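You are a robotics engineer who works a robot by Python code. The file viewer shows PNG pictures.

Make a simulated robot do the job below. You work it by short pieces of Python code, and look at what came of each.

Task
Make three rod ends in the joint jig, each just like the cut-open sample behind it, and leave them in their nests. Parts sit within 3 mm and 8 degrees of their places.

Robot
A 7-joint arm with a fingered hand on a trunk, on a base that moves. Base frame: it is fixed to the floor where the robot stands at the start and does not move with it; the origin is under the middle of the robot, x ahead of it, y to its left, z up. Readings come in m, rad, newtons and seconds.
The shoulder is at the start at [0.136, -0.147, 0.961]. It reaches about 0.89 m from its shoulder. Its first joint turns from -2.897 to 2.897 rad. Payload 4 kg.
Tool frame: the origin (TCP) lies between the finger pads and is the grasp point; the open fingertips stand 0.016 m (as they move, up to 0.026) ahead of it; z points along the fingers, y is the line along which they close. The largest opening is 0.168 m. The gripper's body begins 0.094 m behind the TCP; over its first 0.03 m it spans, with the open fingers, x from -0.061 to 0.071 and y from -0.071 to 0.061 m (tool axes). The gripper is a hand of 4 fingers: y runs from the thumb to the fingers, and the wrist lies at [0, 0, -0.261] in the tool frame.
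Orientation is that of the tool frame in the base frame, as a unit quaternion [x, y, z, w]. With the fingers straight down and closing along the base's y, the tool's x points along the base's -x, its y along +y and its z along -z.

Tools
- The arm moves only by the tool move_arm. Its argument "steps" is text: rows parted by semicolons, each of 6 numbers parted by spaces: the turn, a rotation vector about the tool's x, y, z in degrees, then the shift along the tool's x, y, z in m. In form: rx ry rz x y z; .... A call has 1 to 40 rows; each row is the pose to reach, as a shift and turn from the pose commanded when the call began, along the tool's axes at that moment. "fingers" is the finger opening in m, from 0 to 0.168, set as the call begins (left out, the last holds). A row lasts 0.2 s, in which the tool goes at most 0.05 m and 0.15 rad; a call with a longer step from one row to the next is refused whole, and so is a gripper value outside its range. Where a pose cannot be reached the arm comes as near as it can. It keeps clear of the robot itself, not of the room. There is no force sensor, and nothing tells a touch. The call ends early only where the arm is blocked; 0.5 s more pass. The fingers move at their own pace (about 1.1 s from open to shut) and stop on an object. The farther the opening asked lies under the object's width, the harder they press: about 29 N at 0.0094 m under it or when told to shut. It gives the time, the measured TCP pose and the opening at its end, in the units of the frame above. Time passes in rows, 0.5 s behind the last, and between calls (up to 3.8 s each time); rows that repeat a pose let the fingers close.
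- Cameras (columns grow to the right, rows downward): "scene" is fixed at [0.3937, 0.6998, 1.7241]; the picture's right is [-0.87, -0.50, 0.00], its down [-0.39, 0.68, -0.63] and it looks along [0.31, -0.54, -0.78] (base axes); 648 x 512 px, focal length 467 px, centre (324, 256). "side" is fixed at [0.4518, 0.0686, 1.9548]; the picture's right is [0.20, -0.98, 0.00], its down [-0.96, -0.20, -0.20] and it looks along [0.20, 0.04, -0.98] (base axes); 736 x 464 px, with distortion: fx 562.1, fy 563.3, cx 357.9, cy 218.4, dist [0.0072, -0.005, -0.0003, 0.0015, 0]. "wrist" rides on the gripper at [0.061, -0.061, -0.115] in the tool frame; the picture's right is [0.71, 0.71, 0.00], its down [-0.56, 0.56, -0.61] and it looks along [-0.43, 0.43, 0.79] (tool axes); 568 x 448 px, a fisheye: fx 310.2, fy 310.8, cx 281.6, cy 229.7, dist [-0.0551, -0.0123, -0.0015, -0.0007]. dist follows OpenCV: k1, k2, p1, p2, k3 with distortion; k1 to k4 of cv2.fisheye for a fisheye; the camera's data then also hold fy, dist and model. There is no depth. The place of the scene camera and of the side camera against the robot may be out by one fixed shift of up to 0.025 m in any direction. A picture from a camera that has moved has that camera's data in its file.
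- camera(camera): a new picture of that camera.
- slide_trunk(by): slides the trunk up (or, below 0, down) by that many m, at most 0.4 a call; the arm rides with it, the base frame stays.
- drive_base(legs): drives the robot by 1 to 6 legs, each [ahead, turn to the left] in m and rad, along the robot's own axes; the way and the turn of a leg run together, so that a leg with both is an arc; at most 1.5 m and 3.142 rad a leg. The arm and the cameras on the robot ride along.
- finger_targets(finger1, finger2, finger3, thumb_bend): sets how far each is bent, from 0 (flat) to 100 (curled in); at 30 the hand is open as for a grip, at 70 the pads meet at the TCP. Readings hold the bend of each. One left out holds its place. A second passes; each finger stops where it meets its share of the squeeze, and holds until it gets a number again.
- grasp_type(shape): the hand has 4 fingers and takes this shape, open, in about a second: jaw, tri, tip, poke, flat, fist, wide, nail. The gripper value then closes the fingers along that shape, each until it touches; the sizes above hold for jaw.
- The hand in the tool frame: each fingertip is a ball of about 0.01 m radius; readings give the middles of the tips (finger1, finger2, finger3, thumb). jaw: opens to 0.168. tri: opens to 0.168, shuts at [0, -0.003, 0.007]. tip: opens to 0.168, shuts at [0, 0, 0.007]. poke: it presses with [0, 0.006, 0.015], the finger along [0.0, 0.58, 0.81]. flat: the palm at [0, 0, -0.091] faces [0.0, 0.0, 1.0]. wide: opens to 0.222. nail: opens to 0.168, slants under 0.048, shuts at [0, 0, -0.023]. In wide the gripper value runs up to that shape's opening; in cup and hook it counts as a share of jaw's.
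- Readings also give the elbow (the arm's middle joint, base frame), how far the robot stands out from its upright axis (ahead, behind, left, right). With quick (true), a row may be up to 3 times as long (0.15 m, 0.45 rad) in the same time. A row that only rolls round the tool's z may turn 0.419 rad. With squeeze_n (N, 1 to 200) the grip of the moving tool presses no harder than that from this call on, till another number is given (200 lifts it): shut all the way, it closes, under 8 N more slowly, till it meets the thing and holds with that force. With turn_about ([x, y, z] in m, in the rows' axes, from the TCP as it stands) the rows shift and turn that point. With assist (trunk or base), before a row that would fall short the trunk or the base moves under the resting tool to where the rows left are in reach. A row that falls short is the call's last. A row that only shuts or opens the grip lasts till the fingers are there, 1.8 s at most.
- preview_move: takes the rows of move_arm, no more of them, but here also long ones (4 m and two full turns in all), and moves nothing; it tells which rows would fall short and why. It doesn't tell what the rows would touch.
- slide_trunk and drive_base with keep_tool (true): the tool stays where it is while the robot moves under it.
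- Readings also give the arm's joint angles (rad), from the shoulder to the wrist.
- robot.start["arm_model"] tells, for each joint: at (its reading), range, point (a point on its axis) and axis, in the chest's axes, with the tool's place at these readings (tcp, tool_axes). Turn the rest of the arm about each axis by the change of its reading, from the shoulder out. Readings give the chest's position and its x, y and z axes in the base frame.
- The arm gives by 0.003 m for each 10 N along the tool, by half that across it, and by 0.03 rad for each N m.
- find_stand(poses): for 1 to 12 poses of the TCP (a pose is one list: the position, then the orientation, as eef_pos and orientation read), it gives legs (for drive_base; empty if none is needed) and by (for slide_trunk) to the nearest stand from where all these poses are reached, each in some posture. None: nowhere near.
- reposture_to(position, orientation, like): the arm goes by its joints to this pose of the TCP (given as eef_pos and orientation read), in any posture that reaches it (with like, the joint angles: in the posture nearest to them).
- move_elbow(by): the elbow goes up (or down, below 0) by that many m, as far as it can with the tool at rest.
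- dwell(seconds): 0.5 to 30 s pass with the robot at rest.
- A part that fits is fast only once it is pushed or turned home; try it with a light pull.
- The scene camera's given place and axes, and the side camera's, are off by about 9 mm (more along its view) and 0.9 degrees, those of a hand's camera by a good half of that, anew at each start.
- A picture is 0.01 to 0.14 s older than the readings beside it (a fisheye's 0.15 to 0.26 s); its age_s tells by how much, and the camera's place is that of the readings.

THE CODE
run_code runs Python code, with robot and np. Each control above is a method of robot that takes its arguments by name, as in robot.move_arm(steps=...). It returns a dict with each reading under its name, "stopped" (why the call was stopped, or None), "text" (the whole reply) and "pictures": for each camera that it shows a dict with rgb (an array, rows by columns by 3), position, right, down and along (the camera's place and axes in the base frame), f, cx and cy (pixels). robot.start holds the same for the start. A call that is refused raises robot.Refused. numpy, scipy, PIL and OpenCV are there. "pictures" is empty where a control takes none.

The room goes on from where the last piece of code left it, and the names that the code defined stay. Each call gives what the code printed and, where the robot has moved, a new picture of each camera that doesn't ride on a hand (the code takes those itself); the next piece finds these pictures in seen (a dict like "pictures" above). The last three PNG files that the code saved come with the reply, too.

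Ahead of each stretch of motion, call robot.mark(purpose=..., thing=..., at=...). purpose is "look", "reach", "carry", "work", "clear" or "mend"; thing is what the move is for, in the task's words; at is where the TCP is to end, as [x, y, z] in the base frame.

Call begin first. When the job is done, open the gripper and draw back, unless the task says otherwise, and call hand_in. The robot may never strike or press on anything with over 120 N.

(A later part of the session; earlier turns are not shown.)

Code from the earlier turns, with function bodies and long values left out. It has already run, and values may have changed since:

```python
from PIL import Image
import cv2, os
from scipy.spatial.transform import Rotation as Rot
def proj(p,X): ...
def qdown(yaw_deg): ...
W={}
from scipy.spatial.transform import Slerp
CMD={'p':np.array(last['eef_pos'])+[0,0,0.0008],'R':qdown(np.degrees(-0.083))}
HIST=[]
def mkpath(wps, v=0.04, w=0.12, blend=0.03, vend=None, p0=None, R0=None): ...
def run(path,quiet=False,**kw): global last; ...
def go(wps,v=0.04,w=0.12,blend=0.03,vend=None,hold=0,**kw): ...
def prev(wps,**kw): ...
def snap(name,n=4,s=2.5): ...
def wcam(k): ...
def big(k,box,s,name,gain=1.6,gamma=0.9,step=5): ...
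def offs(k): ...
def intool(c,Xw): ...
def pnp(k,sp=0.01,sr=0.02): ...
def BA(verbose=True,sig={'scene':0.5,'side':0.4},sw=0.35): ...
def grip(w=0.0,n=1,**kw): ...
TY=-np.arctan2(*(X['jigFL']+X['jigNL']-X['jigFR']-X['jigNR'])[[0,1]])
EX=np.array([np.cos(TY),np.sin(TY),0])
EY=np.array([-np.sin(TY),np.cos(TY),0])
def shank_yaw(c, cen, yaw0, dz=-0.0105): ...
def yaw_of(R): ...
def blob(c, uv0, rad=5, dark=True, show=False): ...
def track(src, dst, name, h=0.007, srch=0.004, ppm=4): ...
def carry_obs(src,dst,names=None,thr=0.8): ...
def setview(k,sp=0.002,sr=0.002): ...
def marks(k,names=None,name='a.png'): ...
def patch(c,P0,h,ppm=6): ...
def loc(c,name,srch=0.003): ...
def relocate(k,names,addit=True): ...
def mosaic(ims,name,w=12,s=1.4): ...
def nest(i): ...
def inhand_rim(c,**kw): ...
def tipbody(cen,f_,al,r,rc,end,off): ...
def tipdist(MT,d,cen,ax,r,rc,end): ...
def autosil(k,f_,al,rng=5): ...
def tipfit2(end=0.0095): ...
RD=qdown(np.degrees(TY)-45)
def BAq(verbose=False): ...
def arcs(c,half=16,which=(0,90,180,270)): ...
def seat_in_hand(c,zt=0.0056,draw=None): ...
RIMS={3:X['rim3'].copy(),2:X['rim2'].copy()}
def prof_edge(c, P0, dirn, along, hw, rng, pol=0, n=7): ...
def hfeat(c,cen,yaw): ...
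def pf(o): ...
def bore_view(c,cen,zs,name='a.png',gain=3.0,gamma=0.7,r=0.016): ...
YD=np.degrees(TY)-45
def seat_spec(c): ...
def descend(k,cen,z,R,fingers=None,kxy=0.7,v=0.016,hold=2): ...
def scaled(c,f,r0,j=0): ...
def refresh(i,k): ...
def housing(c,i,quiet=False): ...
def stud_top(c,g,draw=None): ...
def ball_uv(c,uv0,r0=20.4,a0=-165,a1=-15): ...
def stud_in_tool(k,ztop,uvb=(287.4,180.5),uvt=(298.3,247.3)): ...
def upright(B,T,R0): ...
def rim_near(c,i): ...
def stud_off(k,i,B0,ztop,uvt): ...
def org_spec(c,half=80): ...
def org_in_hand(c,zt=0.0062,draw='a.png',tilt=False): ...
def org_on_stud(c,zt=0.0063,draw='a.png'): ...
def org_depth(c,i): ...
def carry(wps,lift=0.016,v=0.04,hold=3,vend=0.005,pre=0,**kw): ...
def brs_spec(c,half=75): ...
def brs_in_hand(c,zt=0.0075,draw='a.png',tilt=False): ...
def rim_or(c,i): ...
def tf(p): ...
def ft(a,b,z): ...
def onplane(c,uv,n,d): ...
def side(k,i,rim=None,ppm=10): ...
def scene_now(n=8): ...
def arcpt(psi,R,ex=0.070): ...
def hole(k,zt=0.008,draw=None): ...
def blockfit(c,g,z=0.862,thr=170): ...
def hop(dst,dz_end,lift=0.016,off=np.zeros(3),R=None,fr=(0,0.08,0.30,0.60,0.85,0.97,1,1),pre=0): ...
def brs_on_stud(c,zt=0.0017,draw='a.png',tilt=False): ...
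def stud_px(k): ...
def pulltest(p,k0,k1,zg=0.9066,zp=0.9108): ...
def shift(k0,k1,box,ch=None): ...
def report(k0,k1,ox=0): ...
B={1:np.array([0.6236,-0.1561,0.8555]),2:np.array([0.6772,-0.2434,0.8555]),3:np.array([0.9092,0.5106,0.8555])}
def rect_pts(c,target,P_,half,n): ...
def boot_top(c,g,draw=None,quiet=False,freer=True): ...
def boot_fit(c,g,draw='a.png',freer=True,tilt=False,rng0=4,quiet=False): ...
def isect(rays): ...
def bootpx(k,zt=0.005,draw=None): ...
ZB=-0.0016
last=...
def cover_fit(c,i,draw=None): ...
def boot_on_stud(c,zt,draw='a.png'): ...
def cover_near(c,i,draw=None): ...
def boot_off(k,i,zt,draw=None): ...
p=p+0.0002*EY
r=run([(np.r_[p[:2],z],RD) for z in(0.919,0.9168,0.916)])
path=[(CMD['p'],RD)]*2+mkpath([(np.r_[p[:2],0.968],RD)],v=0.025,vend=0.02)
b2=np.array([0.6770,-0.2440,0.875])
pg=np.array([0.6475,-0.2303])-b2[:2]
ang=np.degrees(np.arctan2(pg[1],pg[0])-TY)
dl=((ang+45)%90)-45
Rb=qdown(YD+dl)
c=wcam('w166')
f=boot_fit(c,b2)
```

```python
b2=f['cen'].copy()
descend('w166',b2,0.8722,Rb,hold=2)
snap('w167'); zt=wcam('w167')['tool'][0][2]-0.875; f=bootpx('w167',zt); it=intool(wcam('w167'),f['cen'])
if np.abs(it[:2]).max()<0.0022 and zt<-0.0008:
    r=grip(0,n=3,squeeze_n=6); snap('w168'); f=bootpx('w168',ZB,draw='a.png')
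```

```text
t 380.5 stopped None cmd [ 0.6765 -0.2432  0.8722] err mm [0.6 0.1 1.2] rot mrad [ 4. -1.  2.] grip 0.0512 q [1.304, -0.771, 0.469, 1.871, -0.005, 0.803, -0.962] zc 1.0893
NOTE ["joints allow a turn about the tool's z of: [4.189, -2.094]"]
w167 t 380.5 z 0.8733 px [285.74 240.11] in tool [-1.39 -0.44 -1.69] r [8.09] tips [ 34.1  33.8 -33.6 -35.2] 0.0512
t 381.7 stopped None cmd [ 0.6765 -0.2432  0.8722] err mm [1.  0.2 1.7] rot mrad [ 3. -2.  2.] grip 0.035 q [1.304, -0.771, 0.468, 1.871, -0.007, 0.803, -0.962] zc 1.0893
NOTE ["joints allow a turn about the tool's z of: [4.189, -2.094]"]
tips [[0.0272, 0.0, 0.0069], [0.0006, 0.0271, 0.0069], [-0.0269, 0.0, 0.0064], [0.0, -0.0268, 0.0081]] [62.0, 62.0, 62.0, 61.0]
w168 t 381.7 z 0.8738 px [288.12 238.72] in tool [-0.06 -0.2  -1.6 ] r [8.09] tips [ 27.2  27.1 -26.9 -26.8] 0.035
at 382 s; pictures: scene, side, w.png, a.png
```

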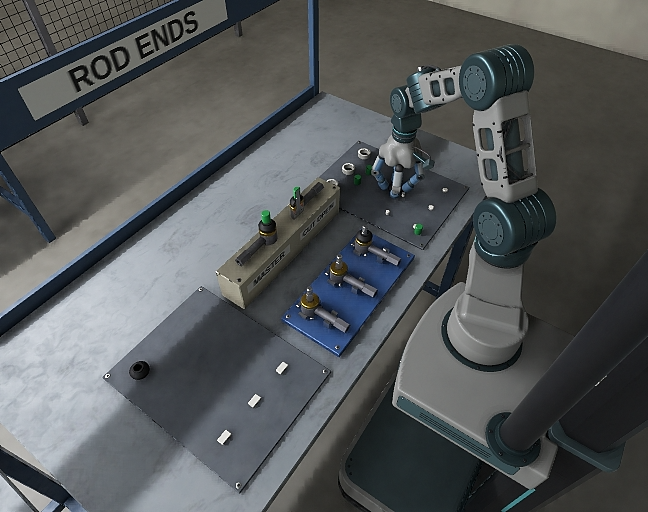

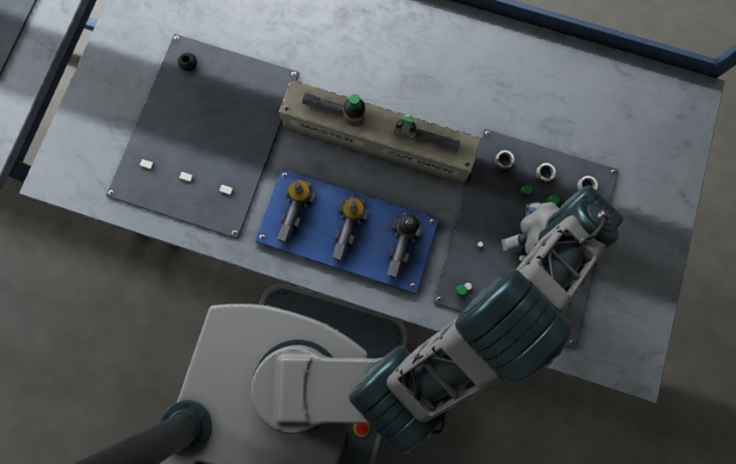

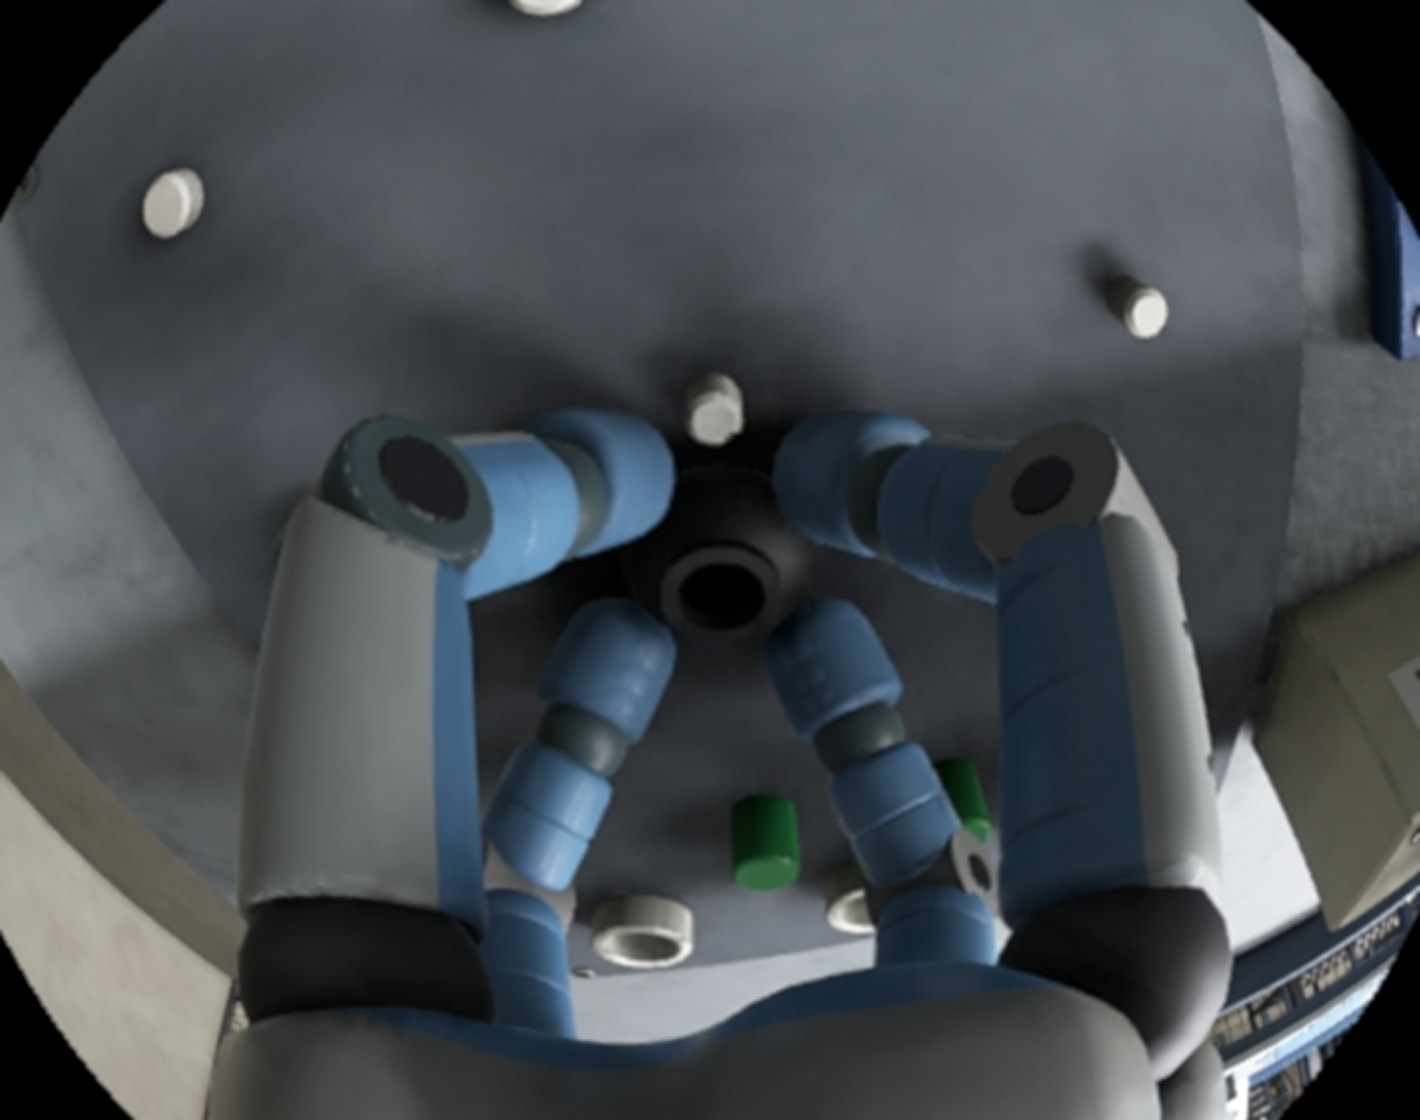

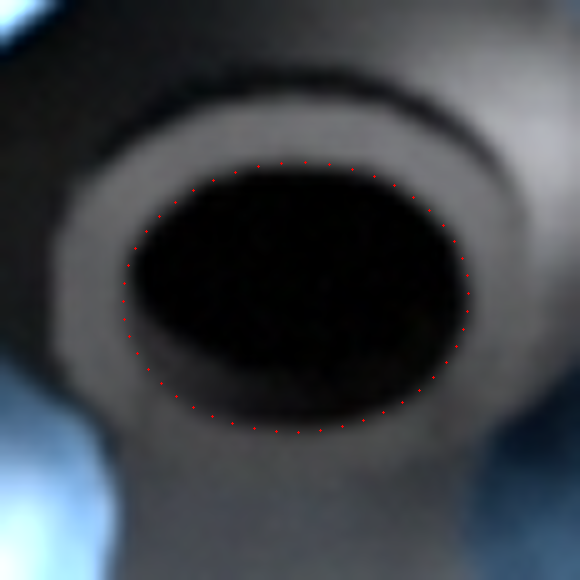

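```python
robot.mark(purpose="carry",thing="boot",at=[RIMS[2][0],RIMS[2][1],0.9193])
p=CMD['p'].copy(); sl=Slerp([0,1],Rot.concatenate([Rb,RD]))
r=run([(p+[0,0,z],Rb) for z in(0.004,0.012)]); snap('w169',n=2); f=bootpx('w169',ZB); q=proj(wcam('w169'),f['cen'])[0]
if q[1]>237.3 and r['grip_width']>0.032:
    go([([p[0]-0.003,p[1]+0.05,0.975],sl(0.3)),([0.664,-0.02,0.985],sl(0.9)),([RIMS[2][0],RIMS[2][1]-0.014,0.982],RD),([RIMS[2][0]+0.0003,RIMS[2][1]+0.0008,0.971],RD)],v=0.042,vend=0.005,hold=3)
    snap('w170'); c=wcam('w170'); f=bootpx('w170',ZB,draw='a.png')
    cf=cover_fit(c,2,'b.png'); h=housing(c,2); print('d mm',(tf(cf)-tf(f['cen']))*1000,(tf(h)-tf(f['cen']))*1000)
```

```text
t 382.5 stopped None cmd [ 0.6765 -0.2432  0.8842] err mm [-0.2  0.9 -0.2] rot mrad [ 6. -2.  2.] grip 0.0367 q [1.3, -0.766, 0.445, 1.866, -0.007, 0.833, -0.962] zc 1.0901
NOTE ["joints allow a turn about the tool's z of: [4.189, -2.094]"]
w169 t 382.5 z 0.8841 px [287.93 238.91] in tool [-0.2  -0.18 -1.6 ] r [8.15] tips [ 26.3  26.1 -26.  -26.4] 0.0367
t 386.4 stopped None cmd [0.67   0.1105 0.971 ] err mm [-0.1  0.9  1.7] rot mrad [-2.  1. -0.] grip 0.0362 q [0.836, -1.337, -0.154, 2.288, 0.002, 1.009, -0.258] zc 1.0906
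NOTE ["joints allow a turn about the tool's z of: [3.316, -2.618]"]
w170 t 386.4 z 0.9719 px [287.97 239.07] in tool [-0.26 -0.1  -1.6 ] r [8.1] tips [ 26.3  26.1 -26.  -26.4] 0.0362
centre [0.6699 0.108  0.9013] r mm [20.   20.    8.25] tilt deg [-0. -0.] n 54 inl 46 med 0.11
housing {'hexin': -0.4, 'hexout': 1.36, 'hx': 0.44, 'hxw': -4.04, 'tp': -2.06, 'tpw': 0.4, 'sh': 0.5, 'shw': -3.92, 'bore': -1.8} dx,dy 1.14 0.35
d mm [[  0.117   -2.4394 -72.1695]] [[  0.9071  -0.4142 -80.1695]]
at 386 s; pictures: scene, side, w.png, a.png, b.png
```

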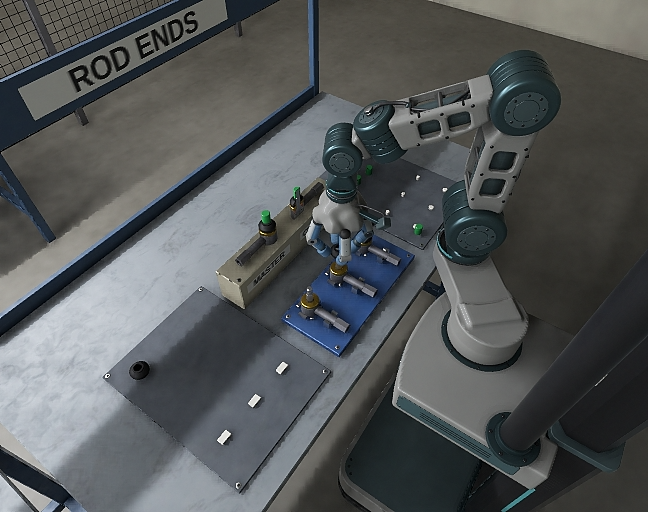

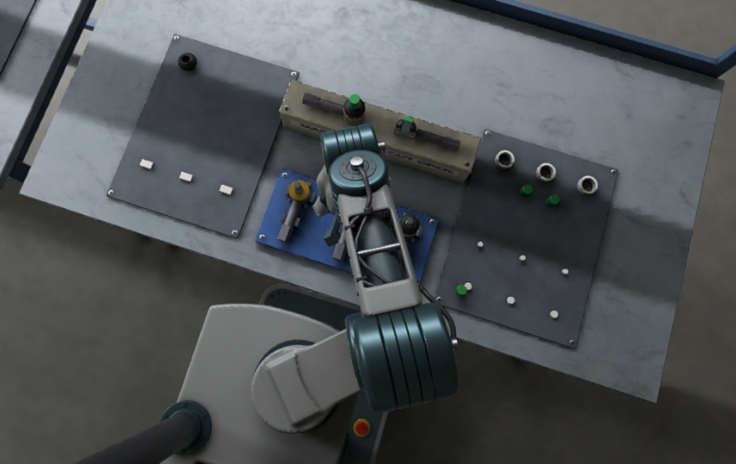

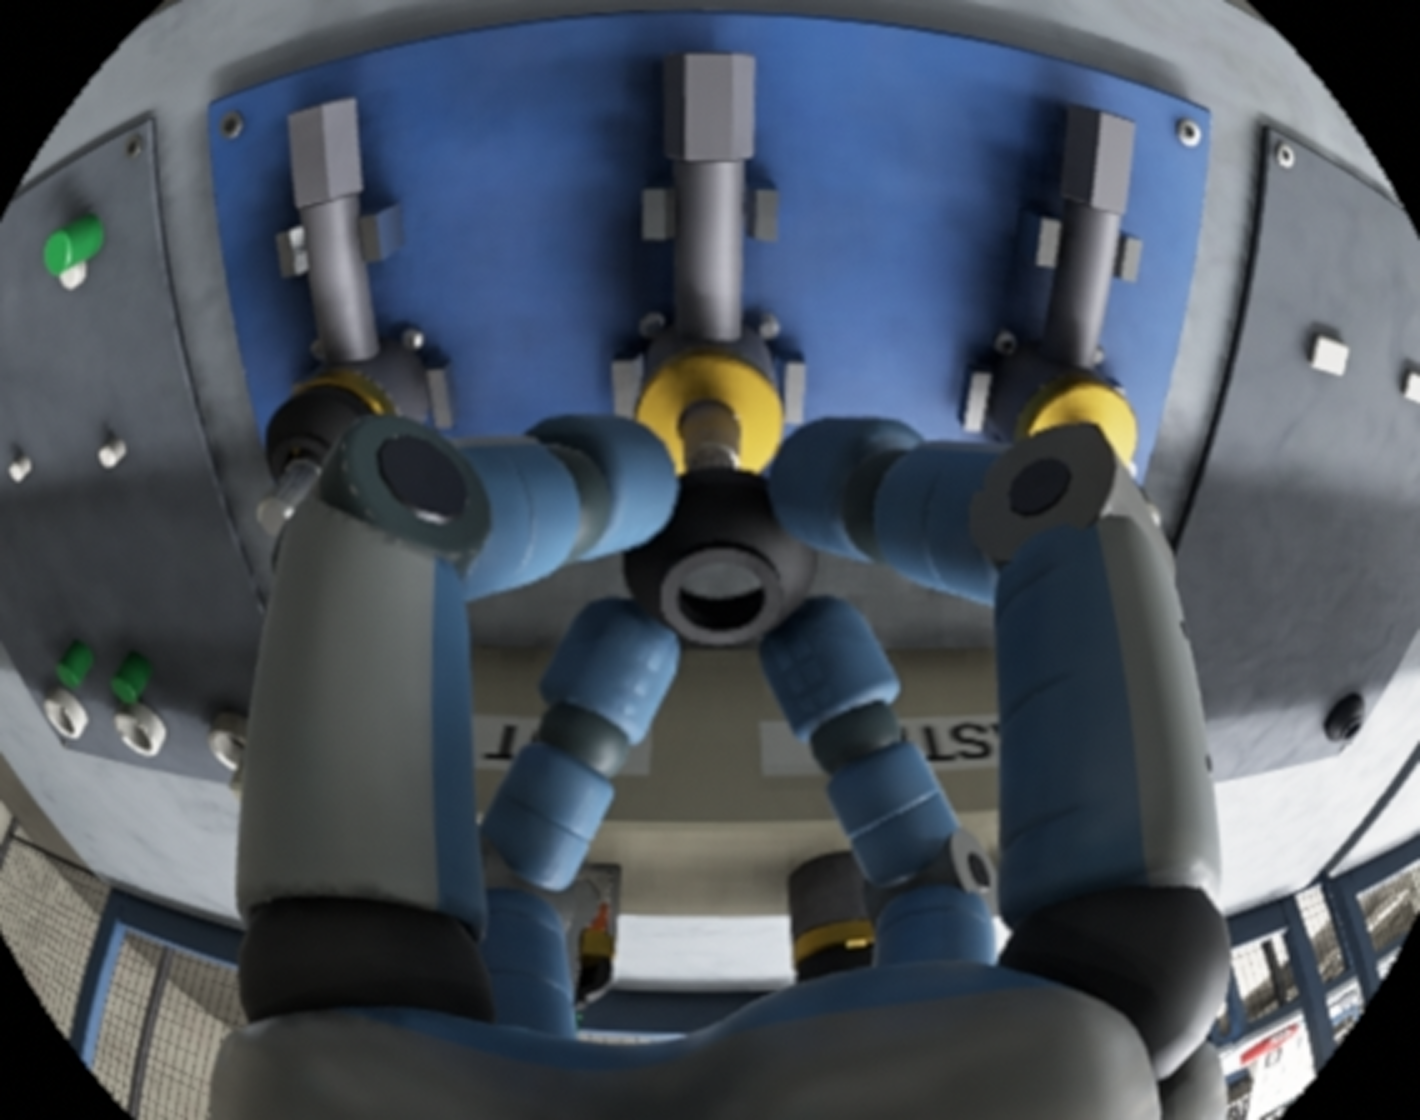

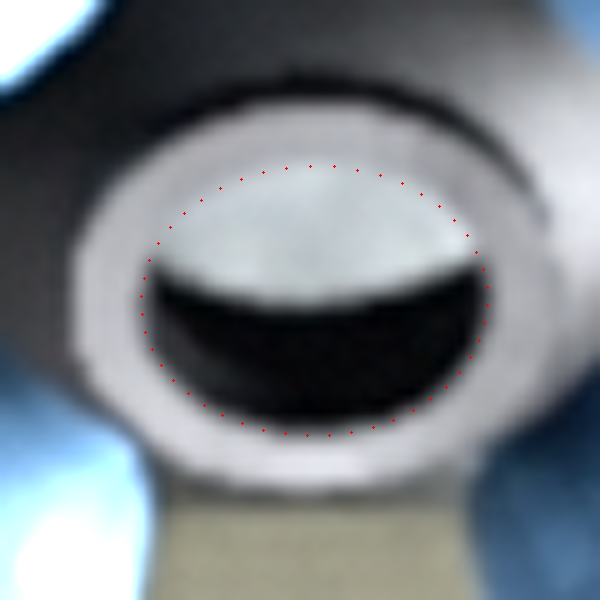

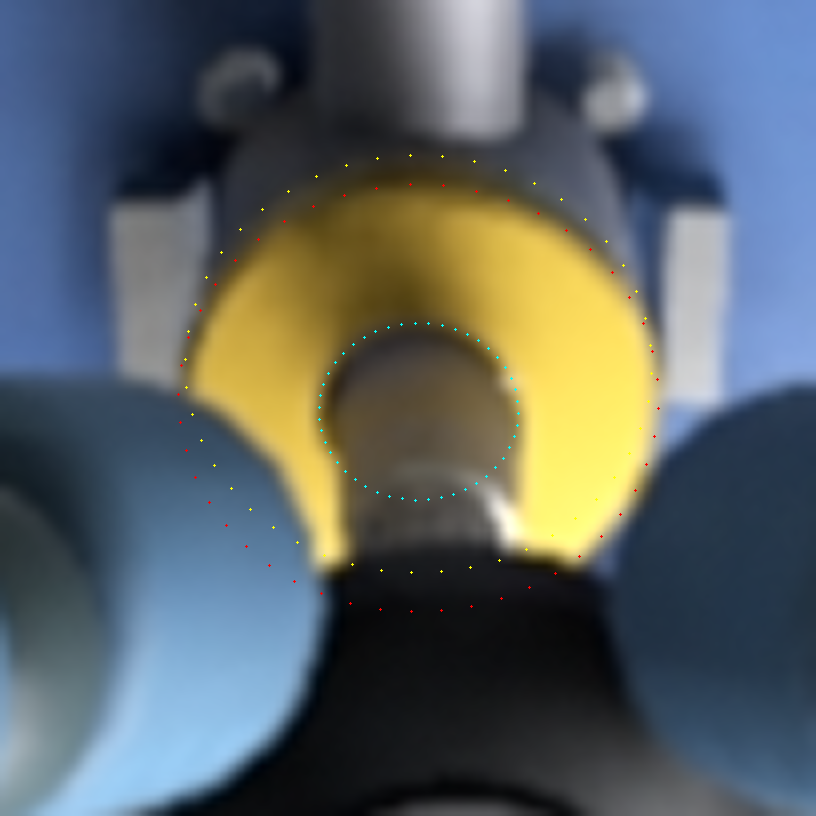

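```python
import inspect
d=0.8*(cf-f['cen']); p=CMD['p'].copy(); p[:2]+=d[:2]
go([(np.r_[p[:2],0.963],RD),(np.r_[p[:2],0.931],RD)],v=0.012,vend=0.005,blend=0.004,hold=2)
snap('w171'); D=boot_off('w171',2,ZB,draw='a.png'); bootpx('w171',ZB); print(last['eef_pos'])
```

```text
t 387.9 stopped None cmd [0.6699 0.1085 0.931 ] err mm [-0.4 -0.  -0.2] rot mrad [-2.  1. -3.] grip 0.0352 q [0.833, -1.323, -0.07, 2.365, 0.002, 0.846, -0.267] zc 1.0906
NOTE ["joints allow a turn about the tool's z of: [3.316, -2.618]"]
centre [0.6696 0.1082 0.9328] r mm [ 8.  11.6] tilt deg [-0. -0.] n 35 inl 26 med 0.14
in tool [-0.42 -0.23 -1.6 ]
centre [0.6686 0.1099 0.9425] r mm [5.8] tilt deg [-0. -0.] n 30 inl 19 med 0.33
stud top in tool [  1.5   0.1 -11.3]
w171 housing/stud/cover - boot [[0.01, 1.27], [-1.16, 1.6], [-0.47, 0.33]] offs [-0.0004  0.0001  0.0002]
w171 t 387.9 z 0.9312 px [288.26 239.2 ] in tool [-0.22  0.05 -1.6 ] r [8.29] tips [ 26.3  26.1 -26.  -26.4] 0.0352
[0.6695, 0.1085, 0.9308]
at 388 s; pictures: scene, side, w.png, a.png
```

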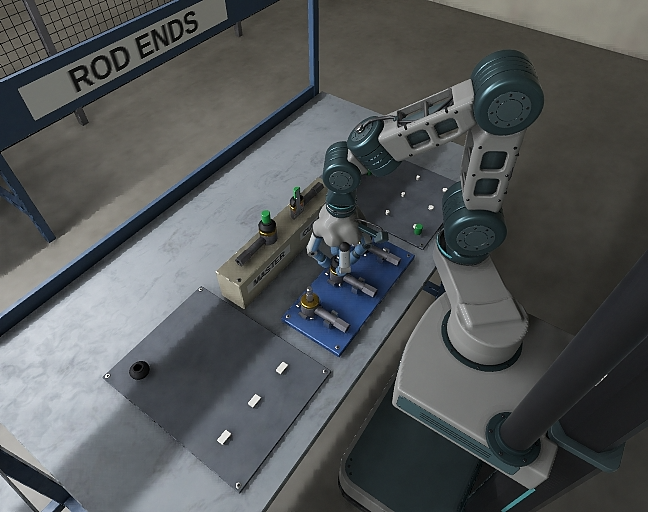

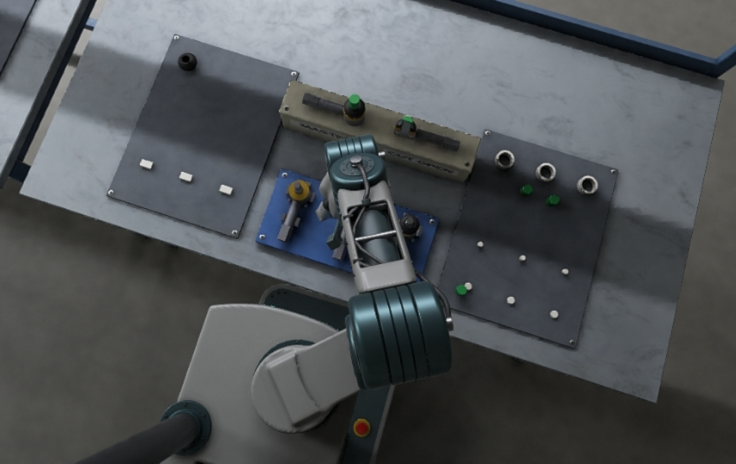

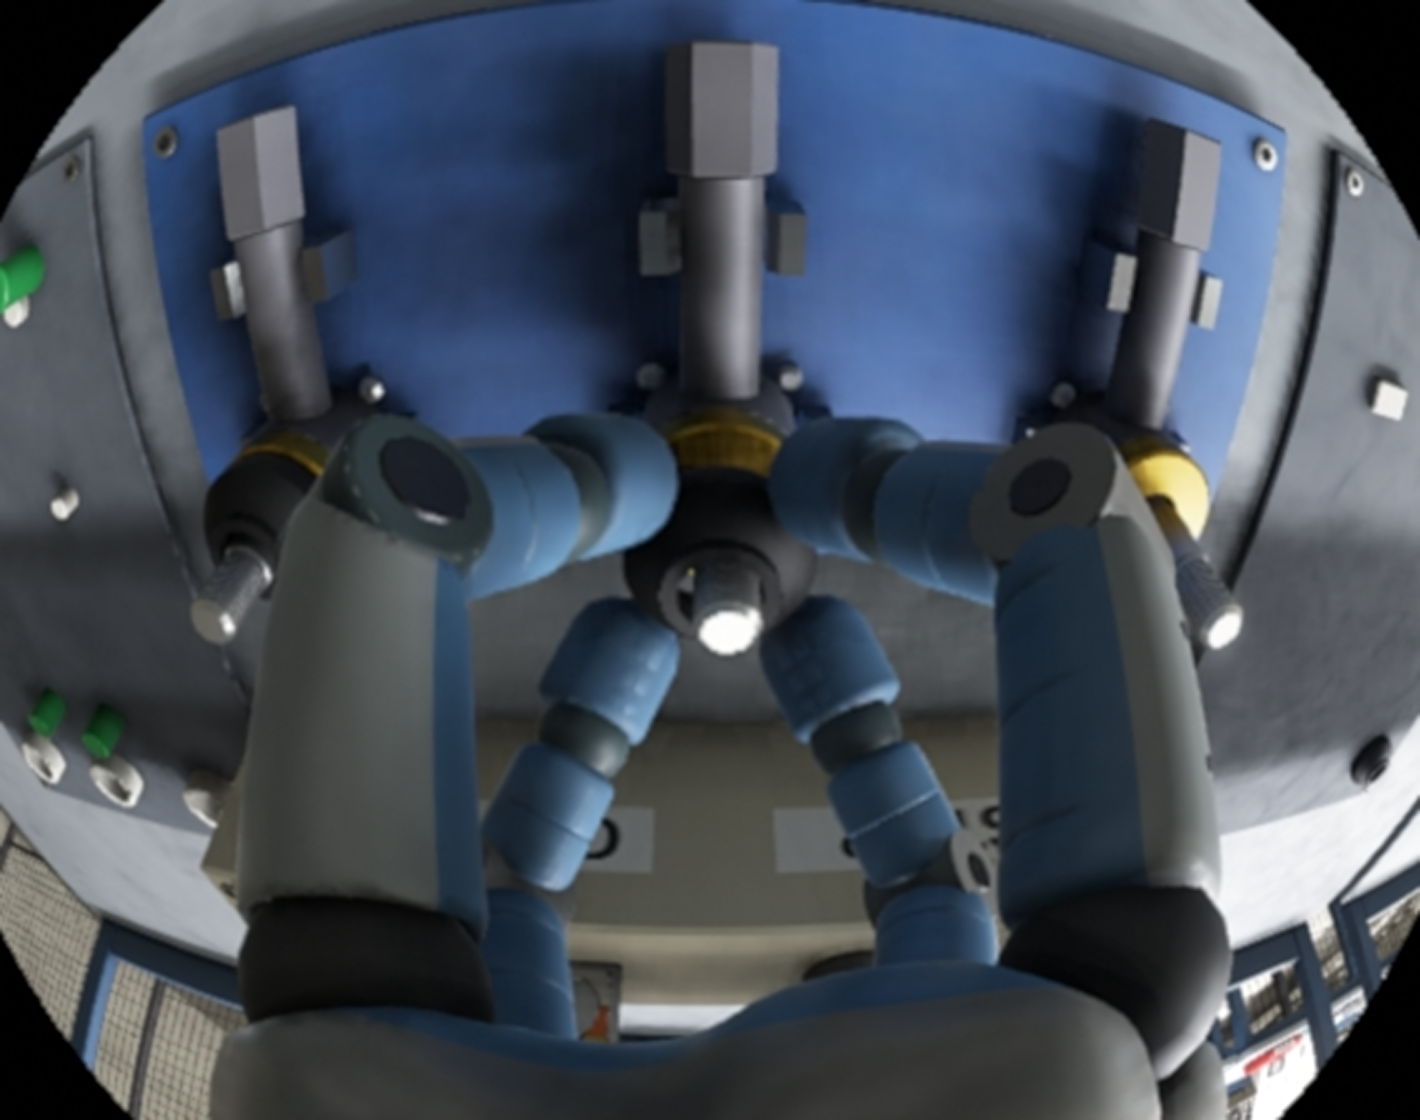

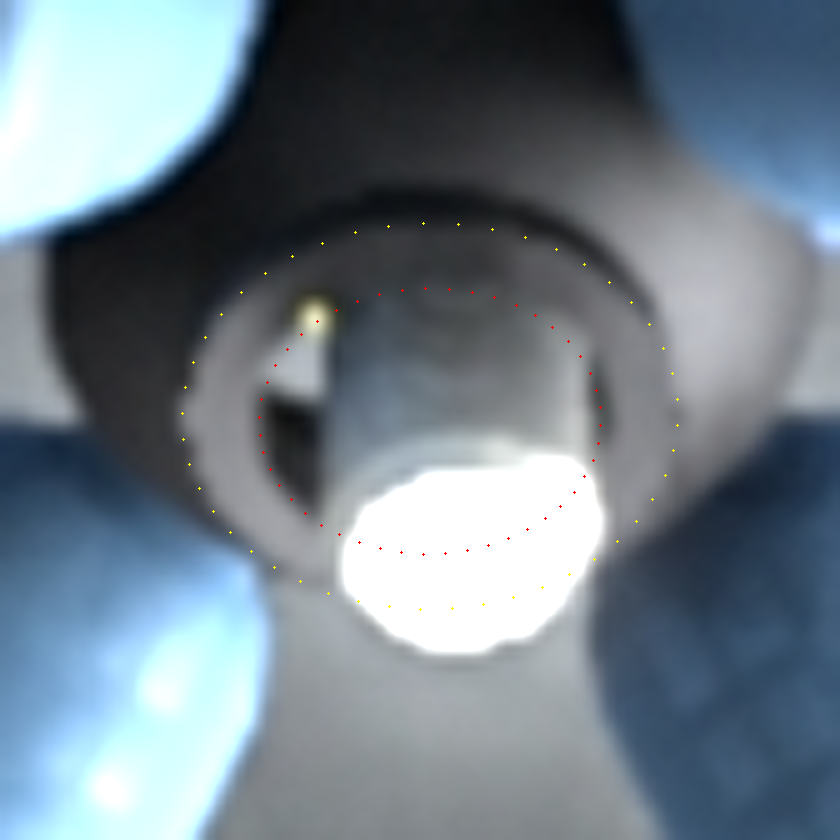

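```python
p=CMD['p'].copy(); p[:2]+=(-0.0003*EX+0.0010*EY)[:2]
go([(np.r_[p[:2],0.926],RD),(np.r_[p[:2],0.9165],RD)],v=0.005,vend=0.003,blend=0.002,hold=2)
snap('w172'); fb=bootpx('w172',ZB); D=boot_off('w172',2,last['eef_pos'][2]-0.9208,draw='a.png');  print(last['eef_pos'])
```

```text
t 389.4 stopped None cmd [0.6697 0.1096 0.9165] err mm [-2.4  0.9  1.9] rot mrad [-1. -2. -3.] grip 0.0353 q [0.827, -1.323, -0.042, 2.386, 0.002, 0.798, -0.262] zc 1.0914
NOTE ["joints allow a turn about the tool's z of: [3.316, -2.618]"]
w172 t 389.4 z 0.919 px [287.54 239.31] in tool [-0.5  -0.14 -1.6 ] r [8.35] tips [ 26.3  26.1 -26.  -26.4] 0.0353
centre [0.6679 0.1106 0.9214] r mm [ 8.  11.6] tilt deg [0. 0.] n 50 inl 32 med 0.25
in tool [ 0.03 -0.35 -2.4 ]
centre [0.6674 0.1093 0.9425] r mm [5.8] tilt deg [ 0. -0.] n 28 inl 14 med 0.52
stud top in tool [ -0.7  -1.6 -23.5]
w172 housing/stud/cover - boot [[0.59, -0.99], [-0.35, -1.35], [0.04, -1.61]] offs [-0.0015  0.0012  0.0025]
[0.6673, 0.1105, 0.9184]
at 389 s; pictures: scene, side, w.png, a.png
```

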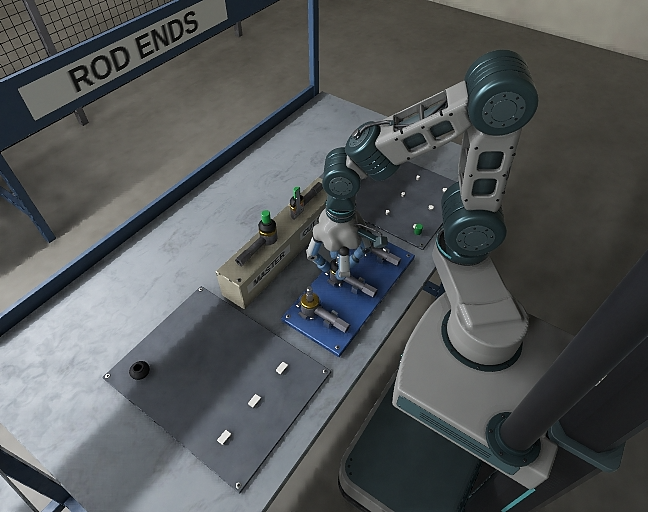

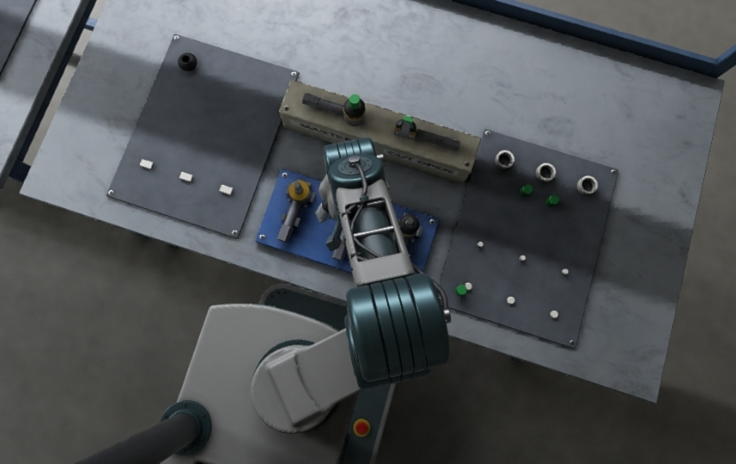

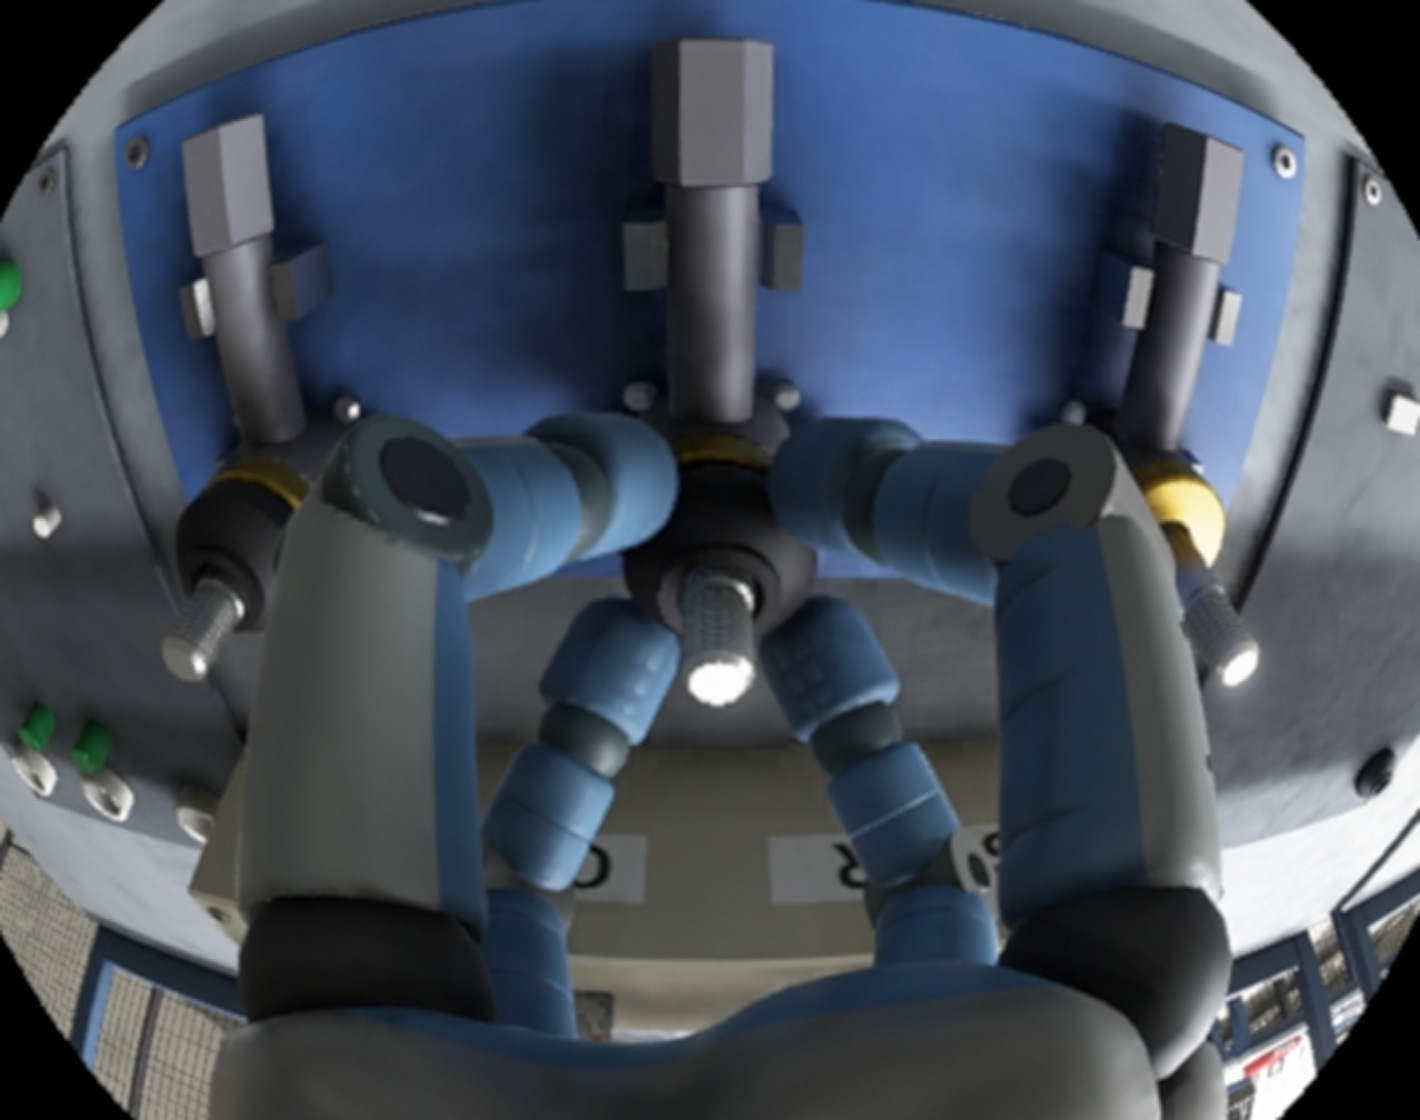

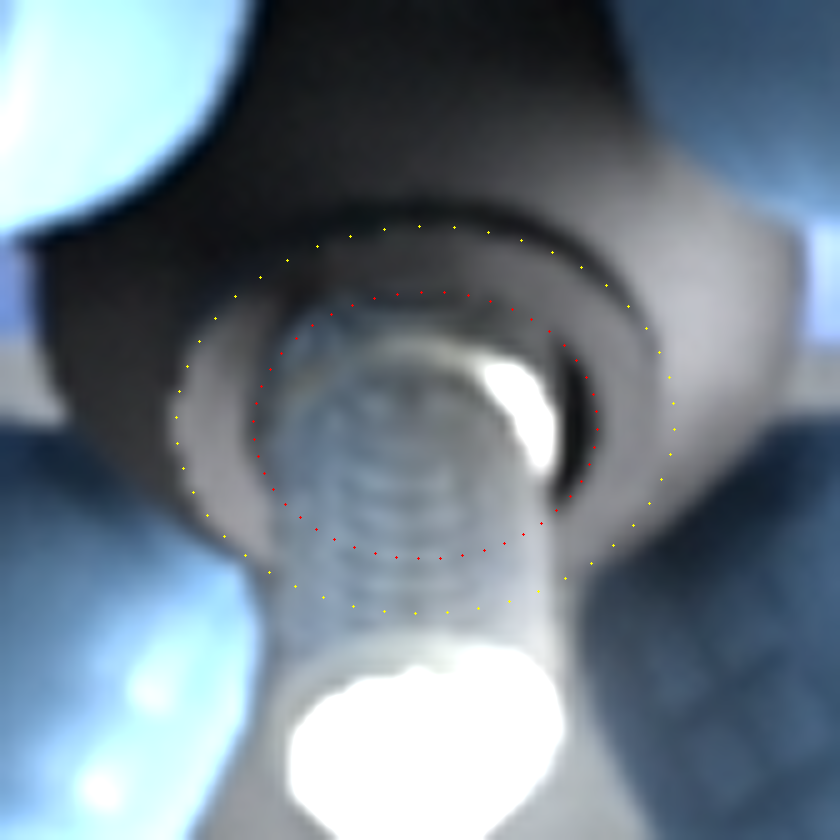

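```python
print(B)
b3=np.array([0.9092,0.5106,0.875])
print(YD)
p=CMD['p'].copy()
prev([(np.r_[p[:2],0.985],RD),(np.r_[0.72,0.30,0.985],RD),(np.r_[b3[:2],0.95],RD),(np.r_[b3[:2],0.8722],RD)])
print(last['chest'] if 'chest' in last else last.keys())
```

```text
{1: array([ 0.6236, -0.1561,  0.8555]), 2: array([ 0.6772, -0.2434,  0.8555]), 3: array([0.9092, 0.5106, 0.8555])}
-51.166944758030255
dict_keys(['stopped', 'text', 't', 'eef_pos', 'orientation', 'grip_width', 'shape', 'bend', 'fingertips', 'joint angles', 'elbow', "joints allow a turn about the tool's z of", 'trunk travel left (down, up)', 'robot x, y, heading', 'stands out', 'chest position', 'chest axes', 'pictures'])
at 389 s; pictures: scene, side
```

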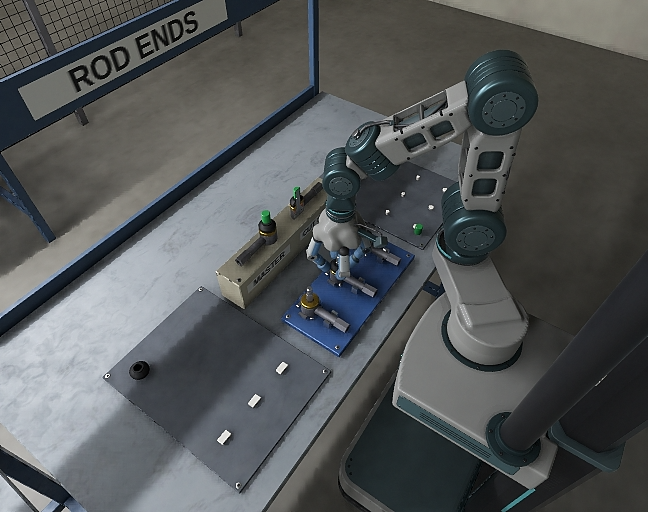

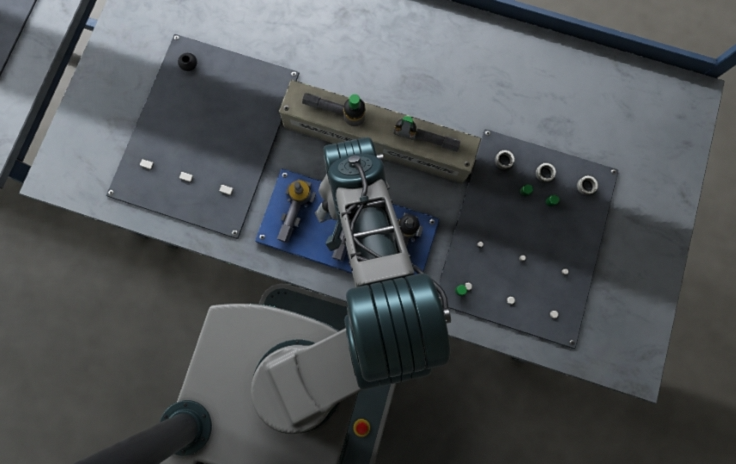

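```python
print(prev([(np.r_[p[:2],0.985],RD),(np.r_[0.72,0.30,0.985],RD),(np.r_[b3[:2],0.95],RD),(np.r_[b3[:2],0.8722],RD)]))
print(last['chest position'], last['chest axes'], last['elbow'], last['robot x, y, heading'])
# earlier poses near there
for p_,R_,r in HIST:
    if p_[1]>0.40: print(r['t'],p_.round(3),round(np.degrees(yaw_of(R_)),1),r['joint angles'],r['chest position'][2])
```

```text
every row is in reach
fingertips at the last pose, as now bent (base frame): [[0.892, 0.531, 0.867], [0.928, 0.527, 0.867], [0.924, 0.491, 0.867], [0.888, 0.495, 0.867]]
[0.2728, 0.1433, 1.0914] [[0.9967, -0.0808, 0.0001], [0.0808, 0.9967, -0.0001], [-0.0001, 0.0001, 1.0]] [0.46, 0.0173, 1.3551] [0.2732, 0.1452, -0.08]
27.9 [0.729 0.444 0.93 ] -51.2 [0.148, -1.199, 0.469, 1.648, -0.005, 1.026, 0.295] 1.0918
29.5 [0.729 0.445 0.882] -51.2 [0.154, -1.204, 0.56, 1.689, -0.005, 0.89, 0.295] 1.0918
30.6 [0.729 0.445 0.882] -51.2 [0.154, -1.203, 0.56, 1.689, -0.003, 0.89, 0.295] 1.0918
42.2 [0.738 0.528 0.93 ] -51.2 [-0.077, -1.028, 0.625, 1.382, 0.003, 1.134, 0.34] 1.0893
43.6 [0.739 0.528 0.882] -51.2 [-0.023, -1.093, 0.735, 1.386, 0.002, 1.021, 0.354] 1.0927
45.0 [0.739 0.528 0.882] -51.2 [-0.021, -1.093, 0.735, 1.388, 0.002, 1.019, 0.353] 1.0927
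160.4 [0.853 0.402 0.9  ] -51.2 [0.133, -0.909, 0.698, 1.382, 0.0, 1.063, 0.014] 1.0905
161.7 [0.854 0.402 0.873] -51.2 [0.131, -0.908, 0.747, 1.395, 0.002, 1.002, 0.014] 1.0906
163.5 [0.854 0.402 0.873] -51.2 [0.131, -0.909, 0.745, 1.396, 0.002, 1.002, 0.014] 1.0906
289.5 [0.815 0.485 0.902] -51.2 [-0.04, -0.885, 0.735, 1.312, -0.002, 1.091, 0.168] 1.0913
290.9 [0.816 0.484 0.873] -51.2 [-0.033, -0.887, 0.782, 1.332, -0.003, 1.023, 0.164] 1.0922
292.1 [0.816 0.484 0.872] -51.2 [-0.031, -0.888, 0.78, 1.337, -0.003, 1.023, 0.164] 1.0921
294.2 [0.672 0.449 0.879] -51.2 [0.133, -1.318, 0.475, 1.836, -0.002, 0.831, 0.428] 1.0906
296.0 [0.672 0.45  0.875] -51.2 [0.129, -1.316, 0.489, 1.836, -0.002, 0.819, 0.429] 1.0906
297.3 [0.672 0.45  0.875] -51.2 [0.129, -1.316, 0.489, 1.836, -0.002, 0.819, 0.429] 1.0906
at 389 s; pictures: scene, side
```

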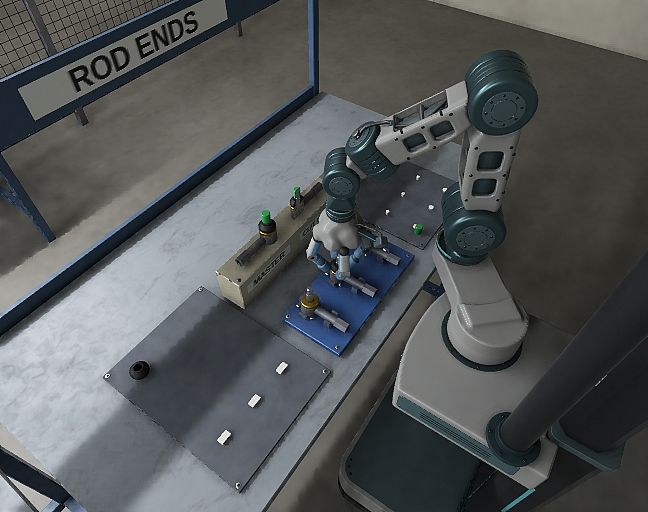

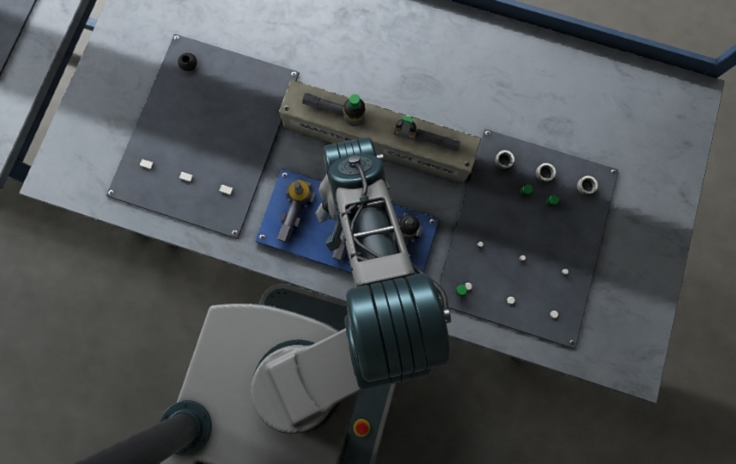

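```python
p=CMD['p'].copy(); pa=np.array(last['eef_pos'])
robot.mark(purpose='clear',thing='boot',at=[float(p[0]),float(p[1]),0.968])
path=[(p+[0,0,0.001],RD),(p+[0,0,0.002],RD)]
path+=mkpath([(np.r_[p[:2]+[0,-0.0008],0.968],RD)],v=0.02,vend=0.012,p0=path[-1][0],R0=RD)
run(path,fingers=0.050)
snap('w173')
robot.mark(purpose='reach',thing='boot',at=[float(b3[0]),float(b3[1]),0.8722])
go([(np.r_[p[:2]+[0.002,0.01],0.988],RD),(np.r_[0.72,0.31,0.985],RD),(np.r_[b3[:2],0.945],RD),(np.r_[b3[:2],0.906],RD)],v=0.045,vend=0.005,blend=0.03,hold=2)
snap('w174'); c=wcam('w174'); fb=boot_fit(c,b3)
Image.fromarray(cv2.resize(W['w173']['rgb'],None,fx=2,fy=2,interpolation=cv2.INTER_CUBIC)).save('b.png')
```

```text
t 391.7 stopped None cmd [0.6697 0.1088 0.968 ] err mm [-1.4  0.6  1.1] rot mrad [-1. -2. -3.] grip 0.0524 q [0.826, -1.316, -0.161, 2.302, 0.002, 1.0, -0.269] zc 1.0913
NOTE ["joints allow a turn about the tool's z of: [3.316, -2.618]"]
t 395.9 stopped None cmd [0.9092 0.5106 0.906 ] err mm [-2.6  1.4  0.4] rot mrad [-3. -1. -0.] grip 0.0524 q [-0.29, -0.48, 1.044, 0.737, 0.003, 1.363, 0.009] zc 1.0919
NOTE ["joints allow a turn about the tool's z of: [3.142, -3.665]"]
centre [0.9088 0.5122 0.875 ] r mm [ 8.04 11.27] tilt deg [ 0. -0.] n 59 inl 58 med 0.11
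at 396 s; pictures: scene, side, w.png, a.png, b.png
```

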